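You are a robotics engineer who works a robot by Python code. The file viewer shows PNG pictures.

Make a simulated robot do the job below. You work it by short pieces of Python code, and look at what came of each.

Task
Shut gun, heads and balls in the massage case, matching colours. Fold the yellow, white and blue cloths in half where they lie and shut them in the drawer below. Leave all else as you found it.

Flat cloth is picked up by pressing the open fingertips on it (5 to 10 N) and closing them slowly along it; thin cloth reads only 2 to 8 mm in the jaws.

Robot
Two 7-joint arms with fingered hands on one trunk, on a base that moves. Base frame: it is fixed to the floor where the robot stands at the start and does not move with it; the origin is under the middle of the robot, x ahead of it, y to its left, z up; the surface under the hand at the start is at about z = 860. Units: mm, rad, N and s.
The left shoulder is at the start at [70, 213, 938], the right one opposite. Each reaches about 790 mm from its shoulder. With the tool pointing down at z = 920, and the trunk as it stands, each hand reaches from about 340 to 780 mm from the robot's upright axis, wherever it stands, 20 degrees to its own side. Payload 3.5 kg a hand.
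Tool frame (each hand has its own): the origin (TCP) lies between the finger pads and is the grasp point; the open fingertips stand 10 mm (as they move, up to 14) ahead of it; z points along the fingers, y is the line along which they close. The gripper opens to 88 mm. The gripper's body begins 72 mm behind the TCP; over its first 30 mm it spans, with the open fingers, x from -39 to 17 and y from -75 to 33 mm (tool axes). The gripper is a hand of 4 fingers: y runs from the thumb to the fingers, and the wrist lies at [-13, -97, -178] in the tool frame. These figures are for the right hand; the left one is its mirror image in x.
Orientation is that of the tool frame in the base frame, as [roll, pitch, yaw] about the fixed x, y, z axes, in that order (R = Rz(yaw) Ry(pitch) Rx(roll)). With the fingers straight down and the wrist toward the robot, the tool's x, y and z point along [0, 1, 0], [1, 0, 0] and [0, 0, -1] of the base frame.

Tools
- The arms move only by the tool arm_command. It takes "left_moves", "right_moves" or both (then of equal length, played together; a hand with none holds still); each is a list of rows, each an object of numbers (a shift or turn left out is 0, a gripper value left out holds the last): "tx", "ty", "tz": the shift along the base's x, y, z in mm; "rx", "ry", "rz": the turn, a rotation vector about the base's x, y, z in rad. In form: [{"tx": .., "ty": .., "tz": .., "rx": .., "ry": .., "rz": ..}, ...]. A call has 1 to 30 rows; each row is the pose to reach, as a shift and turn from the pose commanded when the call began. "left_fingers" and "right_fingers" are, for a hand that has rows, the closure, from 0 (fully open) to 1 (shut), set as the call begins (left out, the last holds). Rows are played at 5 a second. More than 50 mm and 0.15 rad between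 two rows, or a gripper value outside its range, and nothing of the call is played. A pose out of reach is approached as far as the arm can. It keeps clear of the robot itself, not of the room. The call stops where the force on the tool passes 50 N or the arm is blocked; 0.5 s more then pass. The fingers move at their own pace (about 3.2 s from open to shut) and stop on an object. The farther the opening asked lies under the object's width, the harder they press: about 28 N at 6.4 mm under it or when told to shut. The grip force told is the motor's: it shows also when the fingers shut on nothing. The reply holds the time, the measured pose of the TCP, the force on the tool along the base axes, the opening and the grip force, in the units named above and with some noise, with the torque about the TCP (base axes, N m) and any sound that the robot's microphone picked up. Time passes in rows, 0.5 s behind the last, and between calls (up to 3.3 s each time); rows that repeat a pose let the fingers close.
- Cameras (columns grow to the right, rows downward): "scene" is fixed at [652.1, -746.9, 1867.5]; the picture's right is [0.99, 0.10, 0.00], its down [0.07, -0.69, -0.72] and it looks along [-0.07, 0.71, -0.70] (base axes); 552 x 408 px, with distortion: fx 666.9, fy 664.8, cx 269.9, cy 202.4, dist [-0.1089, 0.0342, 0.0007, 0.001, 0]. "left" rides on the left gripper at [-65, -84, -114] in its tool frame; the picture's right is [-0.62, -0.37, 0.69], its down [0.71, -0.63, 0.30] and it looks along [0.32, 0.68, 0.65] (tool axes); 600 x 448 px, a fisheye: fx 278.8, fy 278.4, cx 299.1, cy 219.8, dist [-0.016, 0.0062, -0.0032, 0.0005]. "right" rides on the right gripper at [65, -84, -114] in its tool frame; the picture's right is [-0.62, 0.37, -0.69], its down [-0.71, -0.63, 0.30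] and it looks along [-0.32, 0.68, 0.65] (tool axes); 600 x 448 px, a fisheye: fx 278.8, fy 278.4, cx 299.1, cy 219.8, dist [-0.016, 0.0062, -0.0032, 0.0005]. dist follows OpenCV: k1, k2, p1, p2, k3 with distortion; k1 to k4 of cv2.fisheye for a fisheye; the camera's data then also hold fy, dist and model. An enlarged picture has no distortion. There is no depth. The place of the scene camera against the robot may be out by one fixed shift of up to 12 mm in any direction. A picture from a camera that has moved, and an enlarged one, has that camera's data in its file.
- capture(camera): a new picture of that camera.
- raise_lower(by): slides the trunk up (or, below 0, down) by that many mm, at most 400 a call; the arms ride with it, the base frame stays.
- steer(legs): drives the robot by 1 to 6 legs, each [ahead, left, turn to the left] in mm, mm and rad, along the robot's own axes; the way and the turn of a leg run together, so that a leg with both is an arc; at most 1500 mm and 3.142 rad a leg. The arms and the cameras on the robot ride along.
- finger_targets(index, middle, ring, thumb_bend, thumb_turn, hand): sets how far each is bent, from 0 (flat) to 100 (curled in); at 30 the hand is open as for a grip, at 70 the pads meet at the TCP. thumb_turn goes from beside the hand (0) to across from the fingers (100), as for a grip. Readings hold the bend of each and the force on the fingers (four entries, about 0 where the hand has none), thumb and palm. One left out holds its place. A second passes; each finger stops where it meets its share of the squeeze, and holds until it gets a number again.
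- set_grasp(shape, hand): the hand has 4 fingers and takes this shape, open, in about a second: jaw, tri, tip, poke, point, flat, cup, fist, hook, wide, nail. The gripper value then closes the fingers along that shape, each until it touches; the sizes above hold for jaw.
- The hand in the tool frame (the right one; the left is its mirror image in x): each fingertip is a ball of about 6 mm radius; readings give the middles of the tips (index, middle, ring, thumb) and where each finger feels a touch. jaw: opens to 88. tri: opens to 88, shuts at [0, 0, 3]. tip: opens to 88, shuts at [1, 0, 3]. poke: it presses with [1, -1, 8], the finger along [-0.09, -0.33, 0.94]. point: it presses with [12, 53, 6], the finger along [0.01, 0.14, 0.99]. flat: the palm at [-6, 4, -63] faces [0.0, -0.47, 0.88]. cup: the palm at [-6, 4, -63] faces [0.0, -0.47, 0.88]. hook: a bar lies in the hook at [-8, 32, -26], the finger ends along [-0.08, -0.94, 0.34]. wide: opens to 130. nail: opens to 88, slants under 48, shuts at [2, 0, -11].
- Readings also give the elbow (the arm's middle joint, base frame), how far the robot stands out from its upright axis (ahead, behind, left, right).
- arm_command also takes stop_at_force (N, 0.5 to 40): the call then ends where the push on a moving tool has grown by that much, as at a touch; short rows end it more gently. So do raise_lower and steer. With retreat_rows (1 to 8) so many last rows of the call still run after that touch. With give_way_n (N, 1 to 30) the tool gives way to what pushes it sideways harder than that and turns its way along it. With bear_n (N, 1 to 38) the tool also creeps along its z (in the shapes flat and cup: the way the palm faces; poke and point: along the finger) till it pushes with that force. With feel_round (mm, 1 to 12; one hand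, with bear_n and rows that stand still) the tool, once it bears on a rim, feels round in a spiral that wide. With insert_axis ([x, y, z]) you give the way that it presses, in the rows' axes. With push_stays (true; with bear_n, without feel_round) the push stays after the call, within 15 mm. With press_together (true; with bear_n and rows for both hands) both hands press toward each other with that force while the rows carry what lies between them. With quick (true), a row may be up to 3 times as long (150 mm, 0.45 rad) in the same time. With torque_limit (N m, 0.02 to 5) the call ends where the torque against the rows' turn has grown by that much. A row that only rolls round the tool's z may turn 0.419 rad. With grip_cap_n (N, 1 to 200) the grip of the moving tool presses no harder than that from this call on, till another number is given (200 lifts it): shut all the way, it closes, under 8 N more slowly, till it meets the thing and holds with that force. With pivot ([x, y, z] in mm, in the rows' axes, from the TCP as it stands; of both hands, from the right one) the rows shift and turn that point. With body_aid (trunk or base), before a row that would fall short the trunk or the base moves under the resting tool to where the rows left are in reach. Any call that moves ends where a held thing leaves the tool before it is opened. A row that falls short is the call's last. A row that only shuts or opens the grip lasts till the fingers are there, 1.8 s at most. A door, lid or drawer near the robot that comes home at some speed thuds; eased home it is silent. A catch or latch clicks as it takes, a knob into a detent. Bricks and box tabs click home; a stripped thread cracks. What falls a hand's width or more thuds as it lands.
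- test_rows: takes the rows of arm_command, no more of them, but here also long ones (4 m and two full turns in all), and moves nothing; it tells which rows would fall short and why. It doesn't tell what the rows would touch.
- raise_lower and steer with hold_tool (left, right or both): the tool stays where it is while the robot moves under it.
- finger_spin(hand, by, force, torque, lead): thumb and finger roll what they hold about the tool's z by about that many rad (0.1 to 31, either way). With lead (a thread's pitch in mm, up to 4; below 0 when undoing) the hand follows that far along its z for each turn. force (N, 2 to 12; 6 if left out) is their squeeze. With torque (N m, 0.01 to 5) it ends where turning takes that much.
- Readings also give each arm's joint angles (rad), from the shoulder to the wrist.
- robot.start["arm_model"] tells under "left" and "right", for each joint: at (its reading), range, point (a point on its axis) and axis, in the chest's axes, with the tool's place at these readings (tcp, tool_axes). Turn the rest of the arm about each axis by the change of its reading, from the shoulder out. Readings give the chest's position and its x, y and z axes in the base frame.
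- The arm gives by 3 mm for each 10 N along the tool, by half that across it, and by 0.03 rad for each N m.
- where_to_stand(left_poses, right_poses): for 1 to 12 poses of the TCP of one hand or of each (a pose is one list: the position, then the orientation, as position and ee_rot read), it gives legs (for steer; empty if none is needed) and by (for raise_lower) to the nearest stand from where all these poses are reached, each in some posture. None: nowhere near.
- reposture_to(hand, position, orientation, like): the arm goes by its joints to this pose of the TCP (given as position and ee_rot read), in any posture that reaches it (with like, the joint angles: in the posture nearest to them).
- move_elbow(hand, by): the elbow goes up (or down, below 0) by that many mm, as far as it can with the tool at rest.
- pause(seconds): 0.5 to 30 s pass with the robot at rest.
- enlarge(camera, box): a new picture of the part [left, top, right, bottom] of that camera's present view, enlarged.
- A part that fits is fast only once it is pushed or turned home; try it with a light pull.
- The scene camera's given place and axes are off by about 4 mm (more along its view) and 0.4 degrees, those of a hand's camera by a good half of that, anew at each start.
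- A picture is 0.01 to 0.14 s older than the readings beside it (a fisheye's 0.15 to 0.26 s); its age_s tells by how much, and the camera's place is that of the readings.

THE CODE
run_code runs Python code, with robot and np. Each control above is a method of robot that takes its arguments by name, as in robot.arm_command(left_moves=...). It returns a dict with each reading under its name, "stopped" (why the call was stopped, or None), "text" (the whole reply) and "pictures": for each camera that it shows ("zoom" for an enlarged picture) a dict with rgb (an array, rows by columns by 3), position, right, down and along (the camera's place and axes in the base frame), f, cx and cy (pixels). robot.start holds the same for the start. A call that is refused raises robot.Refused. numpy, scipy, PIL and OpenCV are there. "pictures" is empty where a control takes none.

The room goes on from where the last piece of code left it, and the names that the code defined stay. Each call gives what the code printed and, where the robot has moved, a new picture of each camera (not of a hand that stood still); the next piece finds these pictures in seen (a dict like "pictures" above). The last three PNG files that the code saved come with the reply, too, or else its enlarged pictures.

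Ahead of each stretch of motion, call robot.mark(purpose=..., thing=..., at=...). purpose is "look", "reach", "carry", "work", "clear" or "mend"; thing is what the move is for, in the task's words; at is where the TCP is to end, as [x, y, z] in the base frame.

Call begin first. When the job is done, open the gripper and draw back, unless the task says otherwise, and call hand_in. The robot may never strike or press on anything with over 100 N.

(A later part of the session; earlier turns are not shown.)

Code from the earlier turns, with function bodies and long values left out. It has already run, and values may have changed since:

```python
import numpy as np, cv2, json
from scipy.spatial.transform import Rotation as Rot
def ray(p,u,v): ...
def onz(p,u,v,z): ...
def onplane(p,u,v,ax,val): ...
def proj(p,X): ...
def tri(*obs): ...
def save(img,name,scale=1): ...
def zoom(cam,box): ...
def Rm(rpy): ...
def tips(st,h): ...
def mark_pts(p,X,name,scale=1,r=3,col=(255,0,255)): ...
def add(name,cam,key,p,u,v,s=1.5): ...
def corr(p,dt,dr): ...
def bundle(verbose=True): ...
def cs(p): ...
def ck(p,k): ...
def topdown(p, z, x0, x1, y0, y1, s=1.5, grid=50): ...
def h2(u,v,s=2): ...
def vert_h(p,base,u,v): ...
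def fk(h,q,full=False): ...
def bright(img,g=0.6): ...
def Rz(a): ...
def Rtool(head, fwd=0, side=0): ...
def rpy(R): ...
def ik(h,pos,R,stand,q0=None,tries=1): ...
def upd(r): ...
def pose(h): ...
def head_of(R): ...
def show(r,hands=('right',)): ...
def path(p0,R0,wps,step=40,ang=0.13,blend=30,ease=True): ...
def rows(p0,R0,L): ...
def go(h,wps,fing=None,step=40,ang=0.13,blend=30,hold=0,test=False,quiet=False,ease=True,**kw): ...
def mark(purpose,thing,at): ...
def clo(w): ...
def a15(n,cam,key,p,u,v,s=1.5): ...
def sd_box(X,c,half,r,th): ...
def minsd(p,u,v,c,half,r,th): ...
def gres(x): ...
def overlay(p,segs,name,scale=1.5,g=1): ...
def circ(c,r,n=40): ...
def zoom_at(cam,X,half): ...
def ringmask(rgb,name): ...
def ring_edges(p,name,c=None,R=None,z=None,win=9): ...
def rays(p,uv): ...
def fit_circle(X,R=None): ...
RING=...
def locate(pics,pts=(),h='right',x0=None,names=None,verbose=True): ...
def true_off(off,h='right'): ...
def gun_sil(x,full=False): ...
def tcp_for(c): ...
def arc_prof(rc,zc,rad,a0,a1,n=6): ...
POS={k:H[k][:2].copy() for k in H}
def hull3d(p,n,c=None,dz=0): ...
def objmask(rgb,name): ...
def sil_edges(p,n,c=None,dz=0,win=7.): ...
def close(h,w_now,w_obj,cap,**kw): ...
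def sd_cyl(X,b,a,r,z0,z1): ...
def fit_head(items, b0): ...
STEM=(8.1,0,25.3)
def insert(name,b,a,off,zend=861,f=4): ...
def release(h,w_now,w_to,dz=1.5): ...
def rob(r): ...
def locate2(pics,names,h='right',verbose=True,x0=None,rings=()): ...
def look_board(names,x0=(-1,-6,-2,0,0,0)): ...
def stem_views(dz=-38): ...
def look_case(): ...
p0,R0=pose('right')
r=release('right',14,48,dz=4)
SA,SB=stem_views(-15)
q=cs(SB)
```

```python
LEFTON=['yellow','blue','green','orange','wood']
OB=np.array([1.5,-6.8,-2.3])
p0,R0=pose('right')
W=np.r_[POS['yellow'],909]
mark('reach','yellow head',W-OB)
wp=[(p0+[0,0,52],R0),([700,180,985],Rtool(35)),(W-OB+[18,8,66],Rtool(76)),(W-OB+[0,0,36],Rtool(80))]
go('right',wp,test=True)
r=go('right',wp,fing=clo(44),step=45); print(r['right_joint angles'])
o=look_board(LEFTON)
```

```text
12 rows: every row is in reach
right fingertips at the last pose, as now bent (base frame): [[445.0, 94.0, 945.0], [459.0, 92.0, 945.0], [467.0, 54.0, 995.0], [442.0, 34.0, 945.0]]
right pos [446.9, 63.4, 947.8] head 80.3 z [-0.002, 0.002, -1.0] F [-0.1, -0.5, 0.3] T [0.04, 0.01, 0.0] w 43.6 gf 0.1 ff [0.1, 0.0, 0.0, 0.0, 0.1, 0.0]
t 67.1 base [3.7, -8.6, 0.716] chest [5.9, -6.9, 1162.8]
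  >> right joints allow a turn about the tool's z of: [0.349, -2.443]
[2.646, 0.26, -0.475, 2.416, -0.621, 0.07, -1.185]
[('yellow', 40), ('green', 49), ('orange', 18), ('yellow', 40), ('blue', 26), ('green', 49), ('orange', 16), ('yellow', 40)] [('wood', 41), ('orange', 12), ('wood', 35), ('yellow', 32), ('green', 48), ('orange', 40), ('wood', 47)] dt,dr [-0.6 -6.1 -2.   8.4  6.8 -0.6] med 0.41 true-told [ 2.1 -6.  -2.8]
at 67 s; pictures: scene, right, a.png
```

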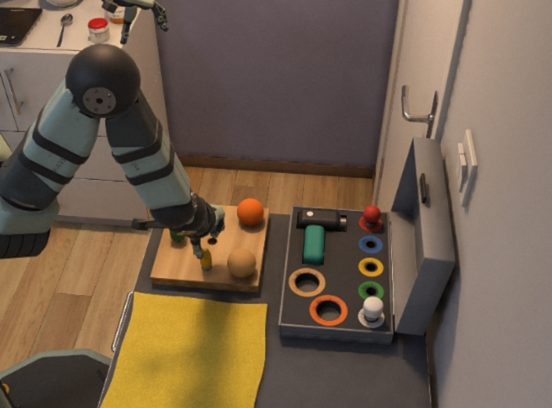

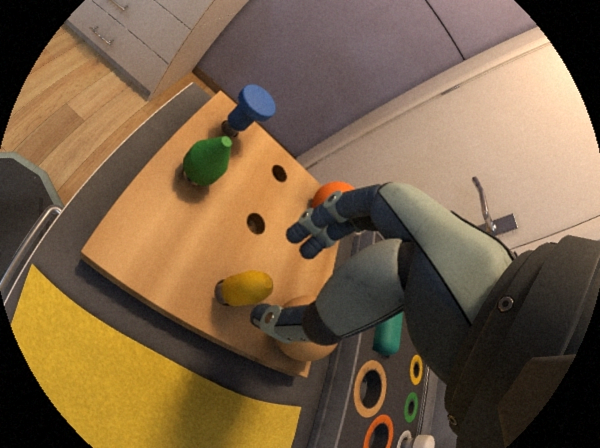

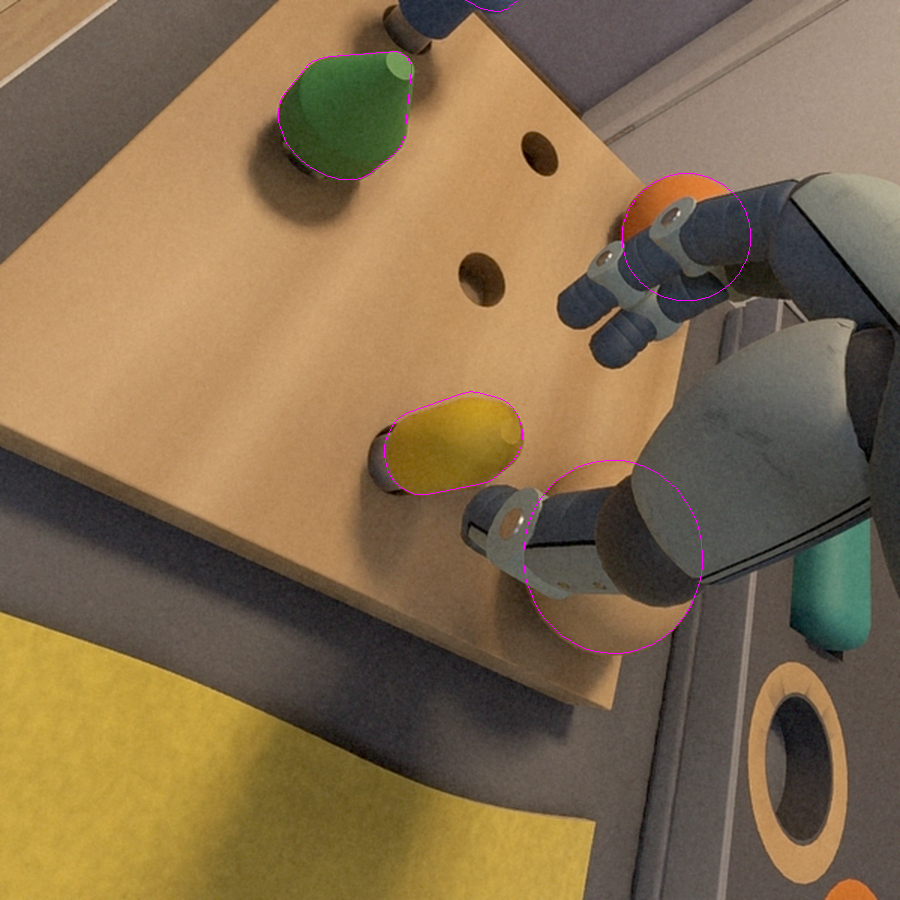

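```python
mark('reach','yellow head',W-o)
r=go('right',[(W-o,Rtool(80))],step=18)
r=close('right',44,22,20)
if 10<r['right_grip_width']<26:
    p0,R0=pose('right')
    HT=np.r_[RING['yellow'][0],947]+[-.5,4.5,0]
    mark('carry','yellow head',HT-[0,0,27])
    wp=[(p0+[0,0,78],R0),([600,70,990],Rtool(50)),(HT+[-10,0,36],Rtool(21)),(HT,Rtool(20))]
    r=go('right',wp,step=42,blend=25); print(r['right_fingertips'],r['right_joint angles'])
    x,off=look_case(); SA,SB=stem_views(-35)
```

```text
right pos [445.2, 63.1, 911.6] head 79.8 z [-0.007, 0.002, -1.0] F [0.0, -0.5, -0.2] T [0.07, 0.0, 0.0] w 43.6 gf 0.1 ff [0.1, 0.0, 0.0, 0.0, 0.0, 0.0]
t 68.3 base [3.7, -8.6, 0.716] chest [5.4, -7.1, 1162.8]
  >> right joints allow a turn about the tool's z of: [0.349, -2.443]
right pos [445.1, 62.7, 911.9] head 79.8 z [-0.005, 0.001, -1.0] F [0.0, -0.4, 0.1] T [0.06, 0.01, 0.0] w 12.8 gf 18.0 ff [5.8, 9.2, 0.2, 0.0, 14.2, 0.0]
t 71.6 base [3.7, -8.6, 0.716] chest [5.5, -7.0, 1162.8]
  >> right joints allow a turn about the tool's z of: [0.349, -2.443]
[[8.5, 9.0, 2.9], [-8.0, 11.8, 3.2], [-21.7, -4.1, -55.1], [0.8, -14.9, 2.0]]
right pos [758.6, 83.3, 946.3] head 20.0 z [-0.003, -0.003, -1.0] F [0.0, -0.5, 0.1] T [0.05, 0.01, 0.02] w 12.0 gf 20.2 ff [6.0, 10.6, 0.0, 0.0, 15.7, 0.0]
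t 74.5 base [3.7, -8.6, 0.716] chest [6.4, -6.7, 1162.8]
  >> right joints allow a turn about the tool's z of: [1.396, -1.047]
[[7.9, 6.4, 3.4], [-9.4, 12.3, 3.6], [-21.7, -4.1, -55.1], [-0.4, -15.4, 2.7]] [2.176, 0.267, -0.321, 1.316, -0.113, -0.187, 0.066]
rings [('red', 21), ('blue', 48), ('yellow', 41), ('green', 48), ('blue', 39), ('yellow', 39), ('green', 48), ('orange', 44), ('wood', 23), ('red', 29), ('blue', 48), ('yellow', 33), ('green', 48), ('white', 10), ('orange', 44), ('wood', 48)] dt,dr [ -0.4  -1.8  -4.8 -15.7  -0.6   5.6] rms 0.41 TCP seen-told [-0.1 -3.1 -4.2]
at 74 s; pictures: scene, right, a.png, b.png
```

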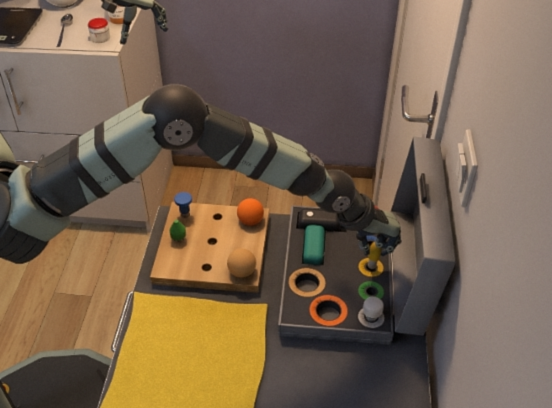

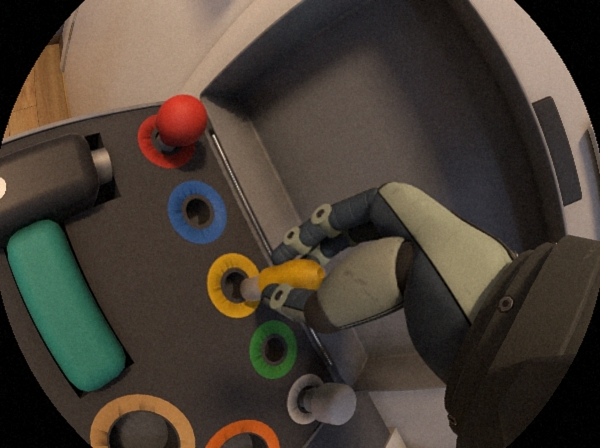

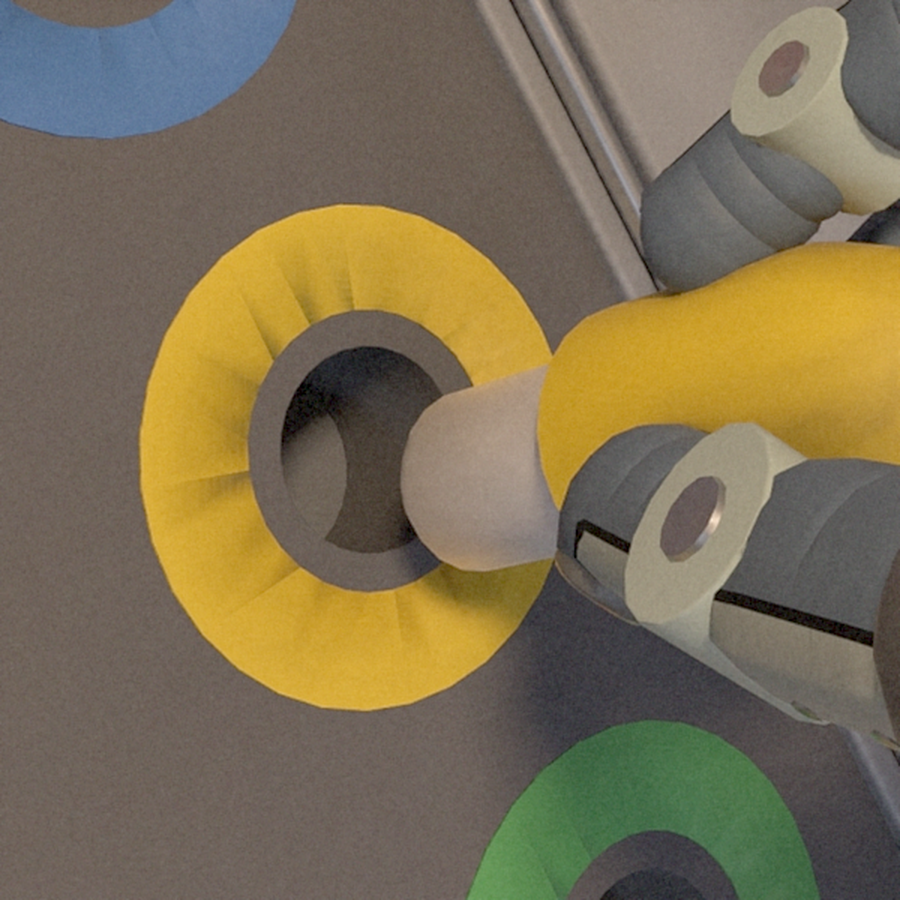

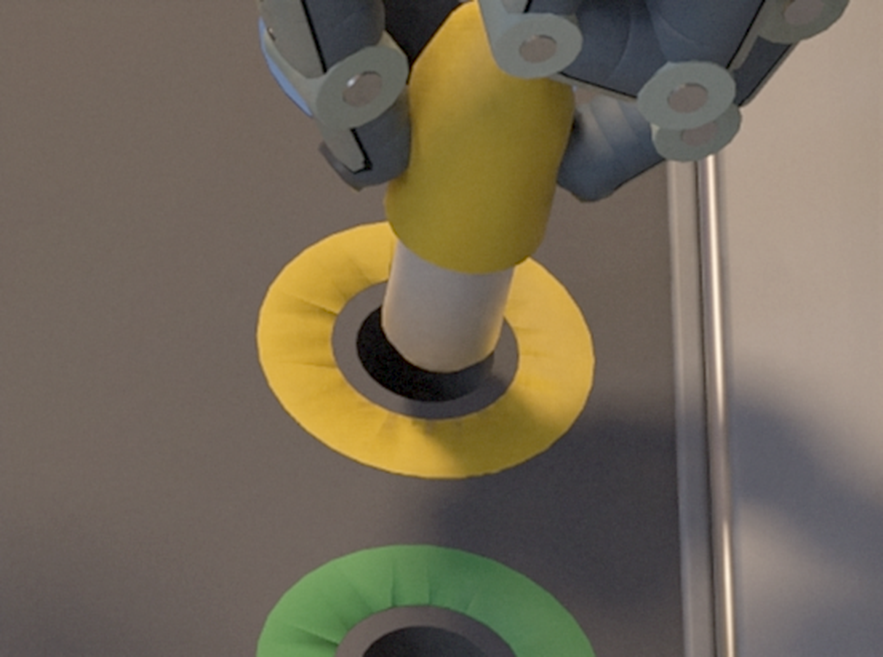

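```python
sa=corr(SA,x[:3],x[3:]/1000); sb=cs(SB)
b,a=fit_head([(sa,1.5,[(470,387),(535,368),(500,568),(545,560),(401,475),(408,440),(415,530),(445,562)],STEM),
 (sa,1.5,[(539,420),(550,365),(590,318),(545,470)],(11.3,25.3,45)),
 (sb,1.6,[(511,275),(502,325),(395,250),(384,300),(395,347),(440,373),(485,358)],STEM),
 (sb,1.6,[(556,185),(546,230),(386,200),(420,257),(475,274),(520,262)],(11.3,25.3,45))],[759,74,898])
def align(name,b,a,off,zend=891.5,frac=1.):
    p0,R0=pose('right'); o=true_off(off)
    ax=np.cross(a,[0,0,1]); C=Rot.from_rotvec(ax/max(np.linalg.norm(ax),1e-9)*np.arccos(a[2])*frac).as_matrix()
    rel=C@(p0+o-b); A=np.r_[RING[name][0],zend]+rel-o
    mark('carry',name+' head',A-[0,0,zend-869])
    L=path(p0,R0,[(A,C@R0)],step=6,ang=.05,ease=False)
    r=upd(robot.arm_command(right_moves=rows(p0,R0,L))); show(r); print(r['right_fingertips']); return r
if np.linalg.norm(b[:2]-RING['yellow'][0])<9 and a[2]>.985:
    r=align('yellow',b,a,off)
    x,off=look_case(); SA,SB=stem_views(-35)
```

```text
stem end [759.6  73.5 899.3] tilt deg [1.2 0.2] res [-0.2 -0.1  0.1  0.1 -0.3 -0.4 -0.3 -0.2  0.3  0.4  0.   0.2 -0.2 -0.1 -0.2  0.1 -0.5 -0.2 -0.5  0.1 -0.  -0.8 -0.   0.3  0.2]
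right pos [756.5, 88.9, 938.9] head 20.0 z [0.02, 0.002, -1.0] F [0.1, -0.2, -0.1] T [0.03, 0.03, 0.03] w 11.6 gf 19.7 ff [8.2, 13.7, 0.0, 0.0, 17.4, 0.0]
t 75.2 base [3.7, -8.6, 0.716] chest [6.2, -6.4, 1162.8]
  >> right joints allow a turn about the tool's z of: [1.396, -1.047]
[[7.9, 6.4, 3.4], [-6.7, 11.5, 2.4], [-21.7, -4.1, -55.1], [-0.4, -15.4, 2.7]]
rings [('red', 23), ('blue', 48), ('yellow', 36), ('green', 48), ('blue', 41), ('yellow', 37), ('green', 48), ('orange', 40), ('wood', 22), ('red', 29), ('blue', 48), ('yellow', 32), ('green', 48), ('orange', 43), ('wood', 46)] dt,dr [ 0.2 -4.5 -2.4 -7.4  5.3  4.9] rms 0.45 TCP seen-told [-0.2 -4.8 -2.7]
at 75 s; pictures: scene, right, a.png, b.png
```

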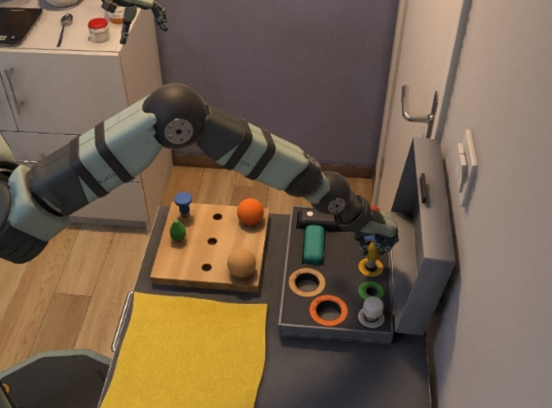

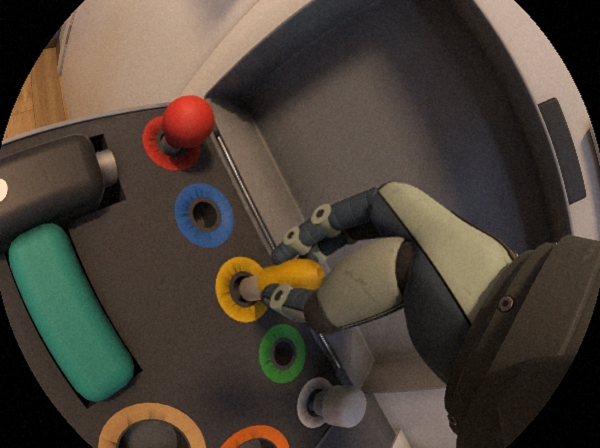

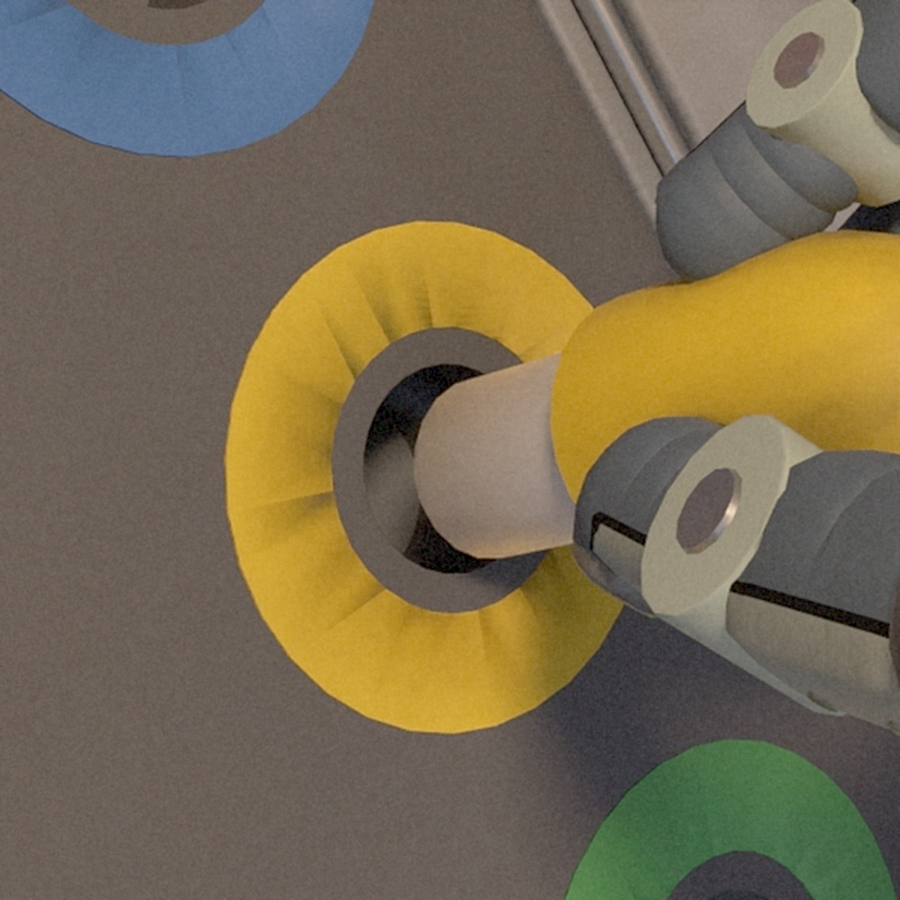

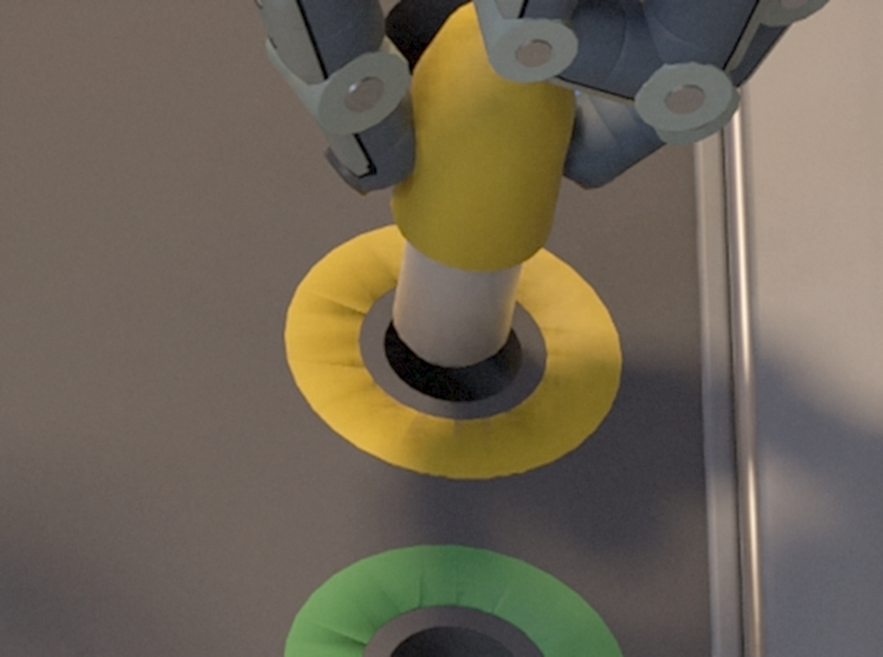

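```python
x,off=look_case(); SA,SB=stem_views(-35)
sa=corr(SA,x[:3],x[3:]/1000); sb=cs(SB)
b,a=fit_head([(sa,1.5,[(485,374),(550,356),(510,556),(565,546),(414,462),(421,428),(428,520),(460,552)],STEM),
 (sa,1.5,[(551,410),(562,352),(600,305),(558,460)],(11.3,25.3,45)),
 (sb,1.6,[(520,275),(512,320),(404,250),(394,300),(404,342),(450,367),(494,354)],STEM),
 (sb,1.6,[(559,185),(551,230),(391,200),(425,255),(480,270),(525,260)],(11.3,25.3,45))],[759,78,893])
```

```text
rings [('red', 23), ('blue', 48), ('yellow', 37), ('green', 48), ('blue', 41), ('yellow', 36), ('green', 48), ('orange', 40), ('wood', 22), ('red', 30), ('blue', 48), ('yellow', 34), ('green', 48), ('orange', 43), ('wood', 46)] dt,dr [ 0.2 -4.4 -2.4 -7.7  5.1  4.9] rms 0.43 TCP seen-told [-0.2 -4.8 -2.7]
stem end [758.   78.3 894.2] tilt deg [-0.4 -0. ] res [-0.1 -0.2  0.   0.  -0.3 -0.3 -0.1 -0.   0.2  0.3  0.1  0.1 -0.2 -0.3 -0.1  0.3 -0.4 -0.4 -0.6 -0.1 -0.  -0.5  0.1  0.2  0.3]
at 75 s; pictures: a.png, b.png
```

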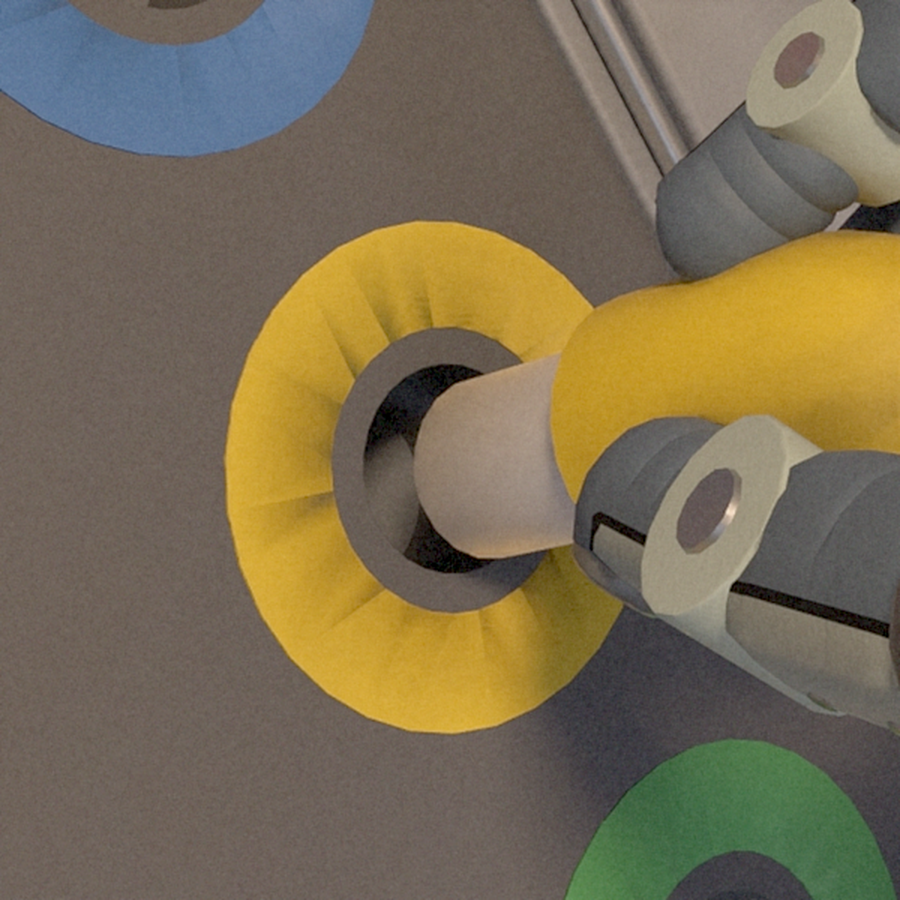

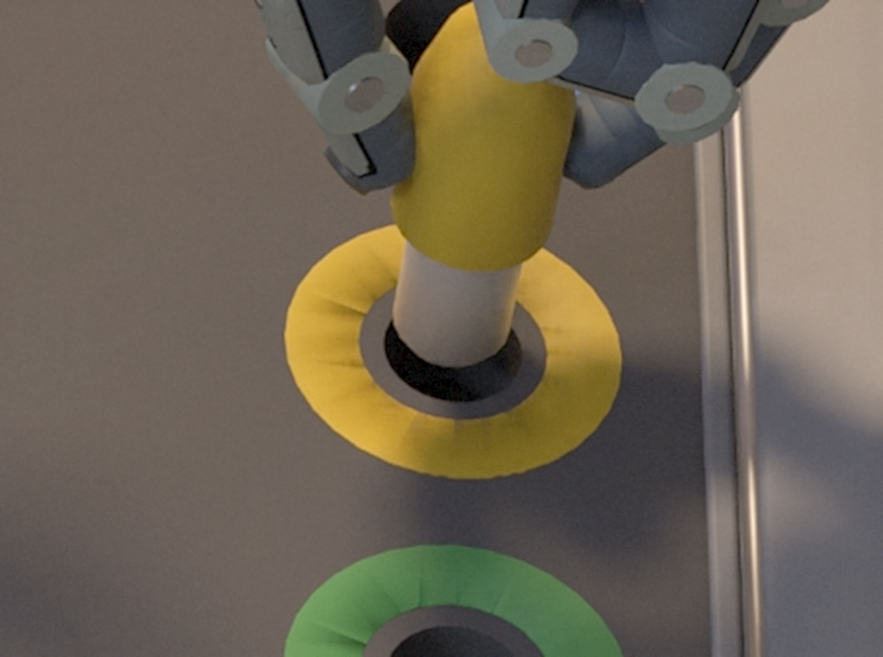

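```python
def sink(name,b,zend=868,f=3):
    d=RING[name][0]-b[:2]; dz=zend-b[2]; n=int(np.ceil(-dz/4.5))
    mark('carry',name+' head',pose('right')[0]+[d[0],d[1],dz])
    R_=[{'tx':float(d[0]),'ty':float(d[1]),'tz':float(-1.5)}]+[{'tx':float(d[0]),'ty':float(d[1]),'tz':float(-1.5+(dz+1.5)*(k+1)/n)} for k in range(n)]
    z0=pose('right')[0][2]
    r=upd(robot.arm_command(right_moves=R_,stop_at_force=f)); show(r); print('stem end z about',b[2]+pose('right')[0][2]-z0); return r
r=sink('yellow',b)
SA,SB=stem_views(-22)
q=cs(SB); overlay(q,[hull3d(q,'yellow',RING['yellow'][0],4.3)],'b.png',1.6,.6)
```

```text
STOPPED: stopped in row 7 (right hand): the force on the tool changed by as much as was asked; the commanded pose now lies on the row's line, as far along as the tool got
right pos [757.4, 89.5, 918.0] head 20.0 z [0.021, 0.0, -1.0] F [-0.3, -1.5, 0.4] T [0.07, -0.02, 0.03] w 11.6 gf 20.1 ff [8.1, 14.2, 0.0, 0.1, 17.8, 0.1]
t 77.2 base [3.7, -8.6, 0.716] chest [6.2, -6.8, 1162.7]
  >> right joints allow a turn about the tool's z of: [1.396, -1.047] | stopped in row 7 (right hand): the force on the tool changed by as much as was asked; the commanded pose now lies on the row's line, as far along as the tool got
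stem end z about 873.3366593234902
at 77 s; pictures: scene, right, a.png, b.png
```

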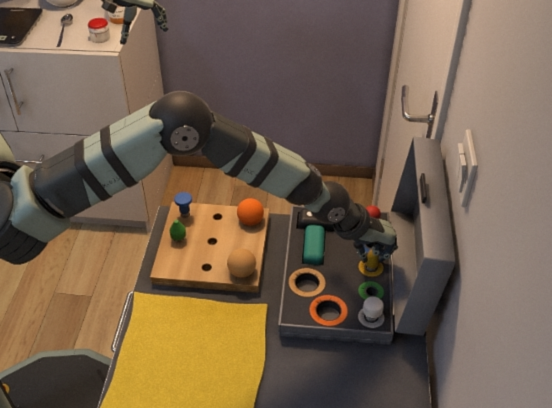

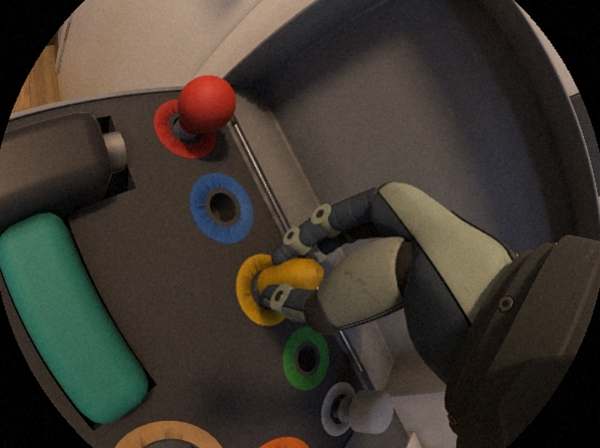

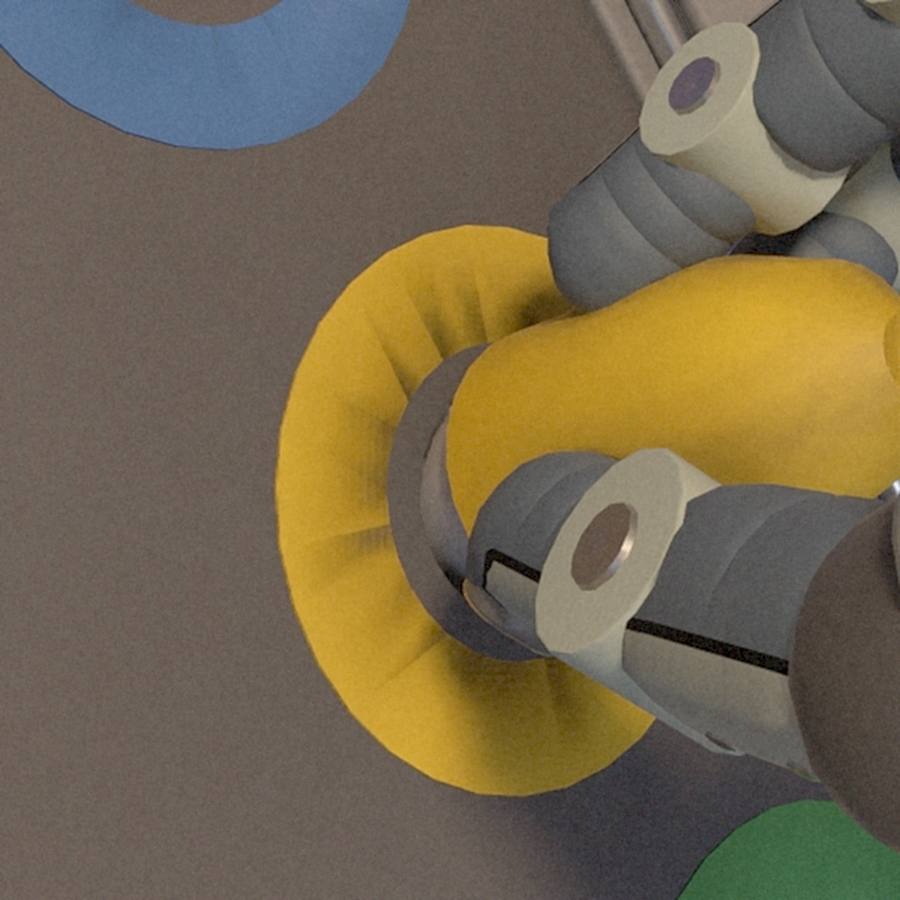

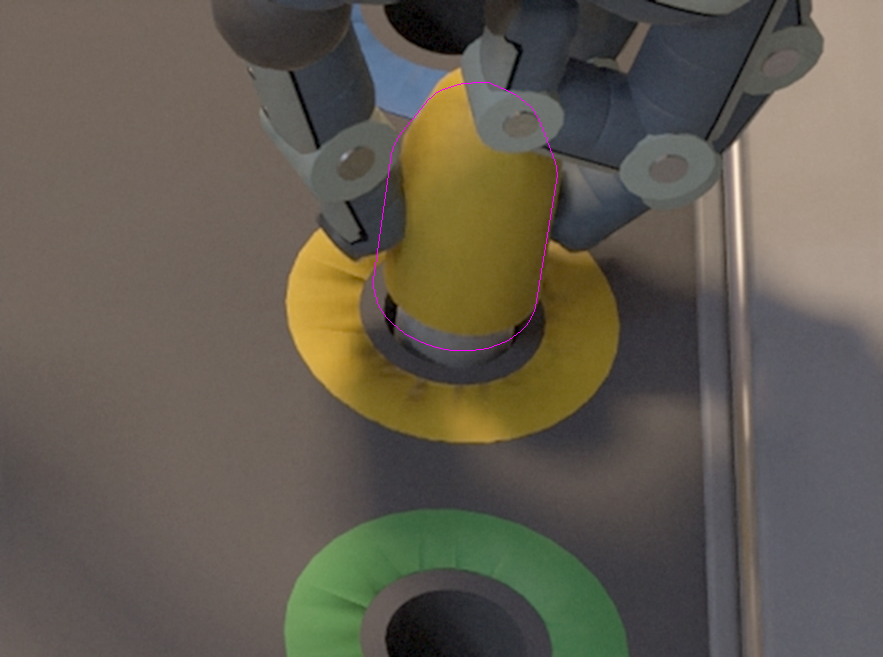

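```python
mark('clear','yellow head',pose('right')[0]+[0,0,45])
r=release('right',12,42,dz=0)
LEFTON=['blue','green','orange','wood']
OB=np.array([2,-6.5,-2.5])
p0,R0=pose('right')
W=np.r_[POS['green'],900.5]
mark('reach','green head',W-OB)
wp=[(p0+[0,0,46],R0),([700,90,985],Rtool(30)),(W-OB+[25,0,74],Rtool(80)),(W-OB+[0,0,42],Rtool(85))]
go('right',wp+[(W-OB,Rtool(85))],test=True)
r=go('right',wp,fing=clo(54),step=45); print(r['right_joint angles'])
o=look_board(LEFTON)
Xb=zoom('scene',[330,195,410,335]); q=cs(Xb); overlay(q,[hull3d(q,n,RING[n][0],4.3) for n in ('yellow','red','white')],'b.png',2,.7)
```

```text
right pos [756.5, 89.4, 918.1] head 20.0 z [0.023, 0.001, -1.0] F [-0.1, -0.2, -0.1] T [0.03, -0.02, 0.01] w 41.6 gf 0.1 ff [0.0, 0.0, 0.0, 0.0, 0.1, 0.0]
t 79.5 base [3.7, -8.6, 0.716] chest [6.2, -6.6, 1162.8]
  >> right joints allow a turn about the tool's z of: [1.396, -1.047]
14 rows: every row is in reach
right fingertips at the last pose, as now bent (base frame): [[374.0, 159.0, 900.0], [388.0, 158.0, 900.0], [399.0, 124.0, 950.0], [376.0, 104.0, 901.0]]
right pos [378.9, 131.8, 945.0] head 84.8 z [0.004, -0.004, -1.0] F [0.2, -0.4, 0.1] T [0.05, 0.02, 0.0] w 52.8 gf 0.0 ff [0.0, 0.0, 0.0, 0.0, 0.1, 0.0]
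t 82.7 base [3.7, -8.6, 0.716] chest [5.2, -6.7, 1162.8]
  >> right joints allow a turn about the tool's z of: [0.0, -2.269]
[2.613, 0.056, -0.159, 2.484, -0.55, 0.264, -0.963]
[('blue', 15), ('green', 50), ('blue', 16), ('green', 50), ('green', 50)] [('wood', 16), ('blue', 16), ('yellow', 15), ('wood', 15)] dt,dr [-2.2 -8.2  1.5  3.1  8.5  6.3] med 0.32 true-told [-0.1 -7.9  0.3]
at 83 s; pictures: scene, right, a.png, b.png
```

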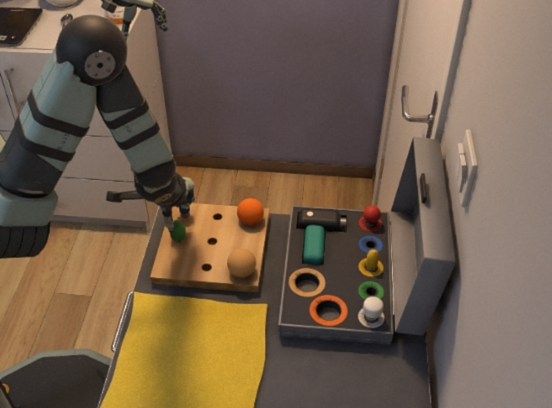

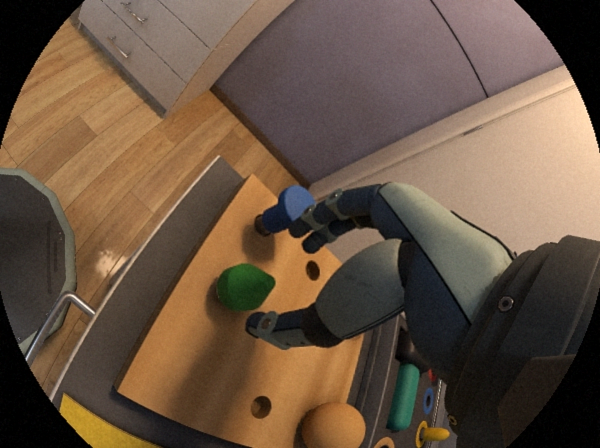

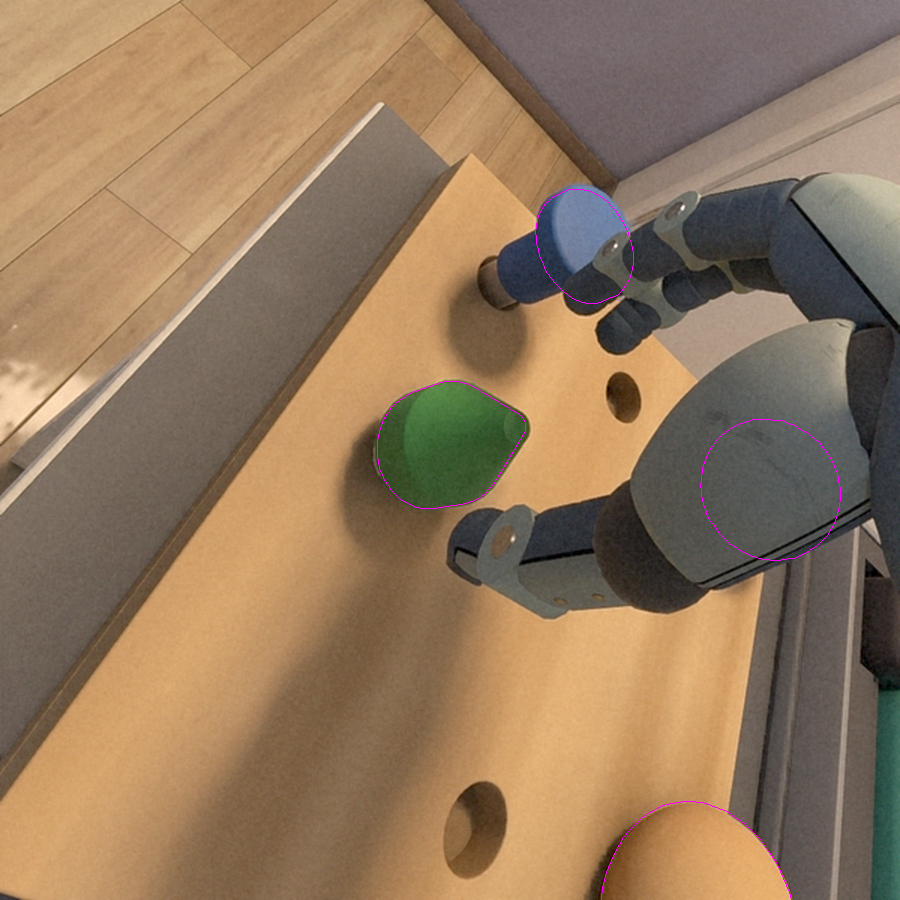

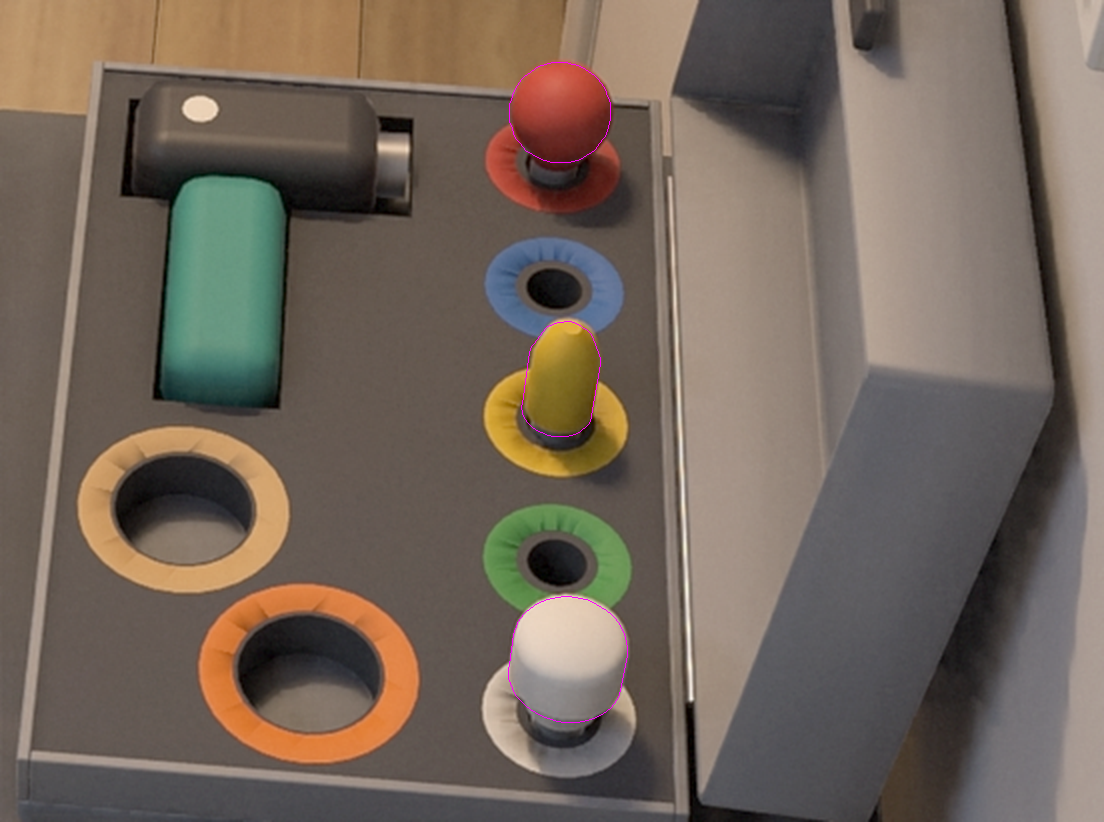

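```python
OB=np.array([1,-7.3,-1.2])
W=np.r_[POS['blue'],910]
mark('reach','blue head',W-OB)
r=go('right',[(W-OB+[0,0,36],Rtool(80))],step=35)
o=look_board(LEFTON); print(r['right_joint angles'])
```

```text
right pos [378.6, 200.5, 947.0] head 80.5 z [-0.003, -0.0, -1.0] F [0.2, -0.3, 0.3] T [0.03, 0.02, 0.01] w 52.8 gf 0.1 ff [0.0, 0.1, 0.0, 0.1, 0.1, 0.0]
t 84.2 base [3.7, -8.6, 0.716] chest [5.0, -6.2, 1162.8]
  >> right joints allow a turn about the tool's z of: [0.175, -2.618]
[('blue', 38), ('green', 50), ('orange', 36), ('blue', 39), ('green', 50), ('orange', 37), ('blue', 38), ('green', 34), ('orange', 36)] [('wood', 29), ('red', 20), ('blue', 44), ('yellow', 32), ('wood', 17)] dt,dr [-0.5 -7.6 -0.4 10.9  2.7  1.3] med 0.33 true-told [ 2.5 -7.  -0.7]
[2.588, -0.129, 0.014, 2.316, -0.461, 0.283, -0.581]
at 84 s; pictures: scene, right, a.png
```

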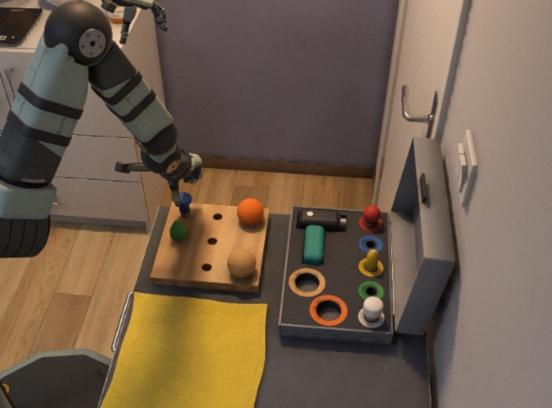

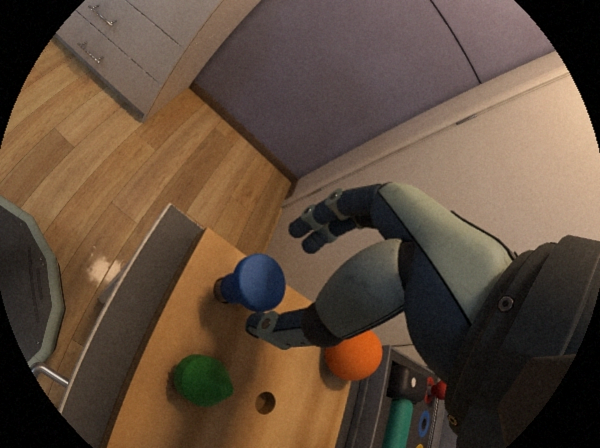

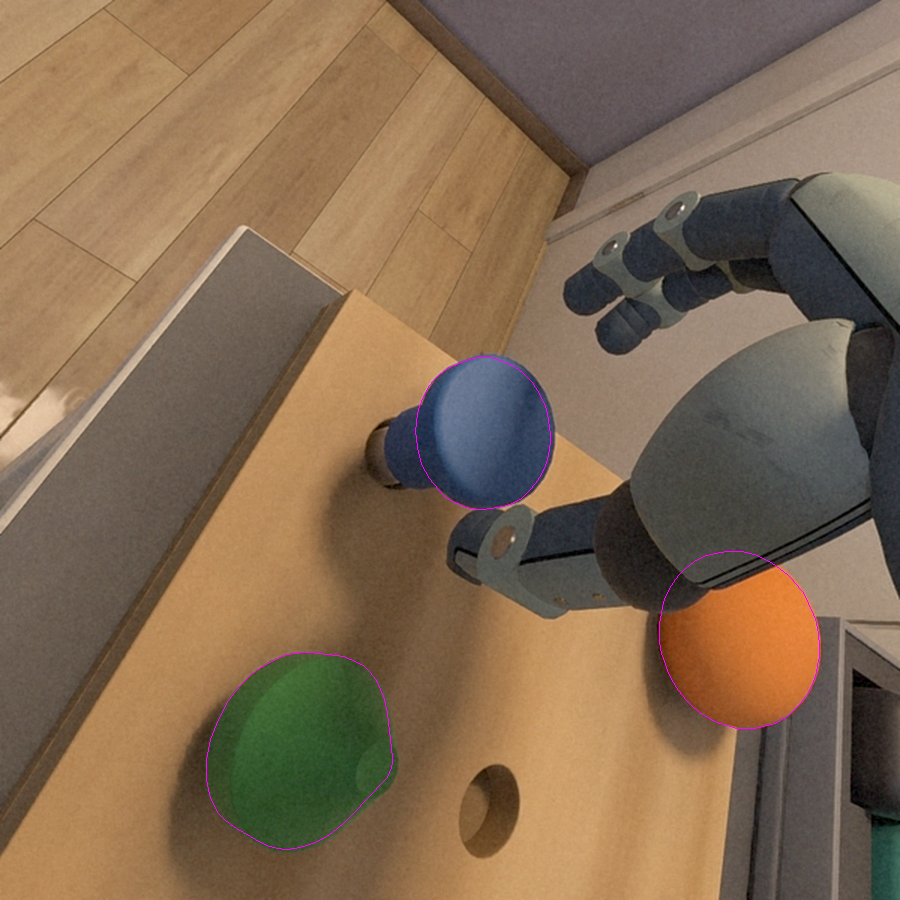

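```python
o=(o+OB)/2; o[0]=2.2
mark('reach','blue head',W-o)
r=go('right',[(W-o,Rtool(80))],step=18)
r=close('right',53,22,16)
Xa=zoom('right',[200,170,380,380]); save(bright(Xa['rgb'],.7),'c.png',1.3)
if 8<r['right_grip_width']<28:
    p0,R0=pose('right')
    HT=np.r_[RING['blue'][0],947]+[-1,7,0]
    mark('carry','blue head',HT-[0,0,27])
    wp=[(p0+[0,0,82],R0),([600,165,995],Rtool(48)),(HT+[-10,0,42],Rtool(23)),(HT,Rtool(22))]
    r=go('right',wp,step=42,blend=25); print(r['right_fingertips'],r['right_joint angles'])
    x,off=look_case(); SA,SB=stem_views(-35)
```

```text
right pos [377.3, 199.7, 910.9] head 79.6 z [0.002, -0.001, -1.0] F [0.3, -0.3, 0.5] T [-0.01, 0.02, 0.02] w 52.8 gf 0.0 ff [0.0, 0.1, 0.0, 0.0, 0.1, 0.0]
t 85.3 base [3.7, -8.6, 0.716] chest [5.3, -6.2, 1162.8]
  >> right joints allow a turn about the tool's z of: [0.175, -2.618]
right pos [377.4, 199.7, 911.1] head 79.5 z [0.004, -0.001, -1.0] F [0.8, -0.1, 0.5] T [-0.01, 0.03, 0.03] w 13.6 gf 15.8 ff [10.0, 7.2, 0.0, 0.1, 16.1, 0.0]
t 88.9 base [3.7, -8.6, 0.716] chest [5.2, -6.2, 1162.8]
  >> right joints allow a turn about the tool's z of: [0.175, -2.618]
[[7.4, 11.6, 3.1], [-6.9, 10.2, 2.5], [-20.9, -3.4, -55.6], [0.0, -16.1, 2.3]]
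right pos [757.5, 144.4, 946.5] head 22.1 z [-0.003, 0.002, -1.0] F [0.2, -0.2, 0.1] T [0.02, 0.04, 0.01] w 13.6 gf 16.4 ff [11.7, 8.2, 0.1, 0.0, 17.5, 0.1]
t 92.5 base [3.7, -8.6, 0.716] chest [6.4, -6.5, 1162.9]
  >> right joints allow a turn about the tool's z of: [1.222, -0.873]
[[7.1, 11.7, 3.4], [-6.9, 10.2, 2.5], [-22.2, -3.4, -54.8], [0.0, -16.1, 2.3]] [2.093, 0.192, -0.251, 1.171, -0.08, -0.267, 0.131]
rings [('red', 30), ('blue', 37), ('yellow', 27), ('green', 17), ('red', 23), ('blue', 37), ('yellow', 27), ('green', 48), ('orange', 26), ('wood', 20), ('red', 30), ('blue', 38), ('yellow', 25), ('green', 48), ('orange', 40), ('wood', 31)] dt,dr [-0.8 -3.3 -6.4 -8.2 -8.   5.5] rms 0.49 TCP seen-told [ 0.2 -3.7 -5.4]
at 93 s; pictures: scene, right, c.png, a.png, b.png
```

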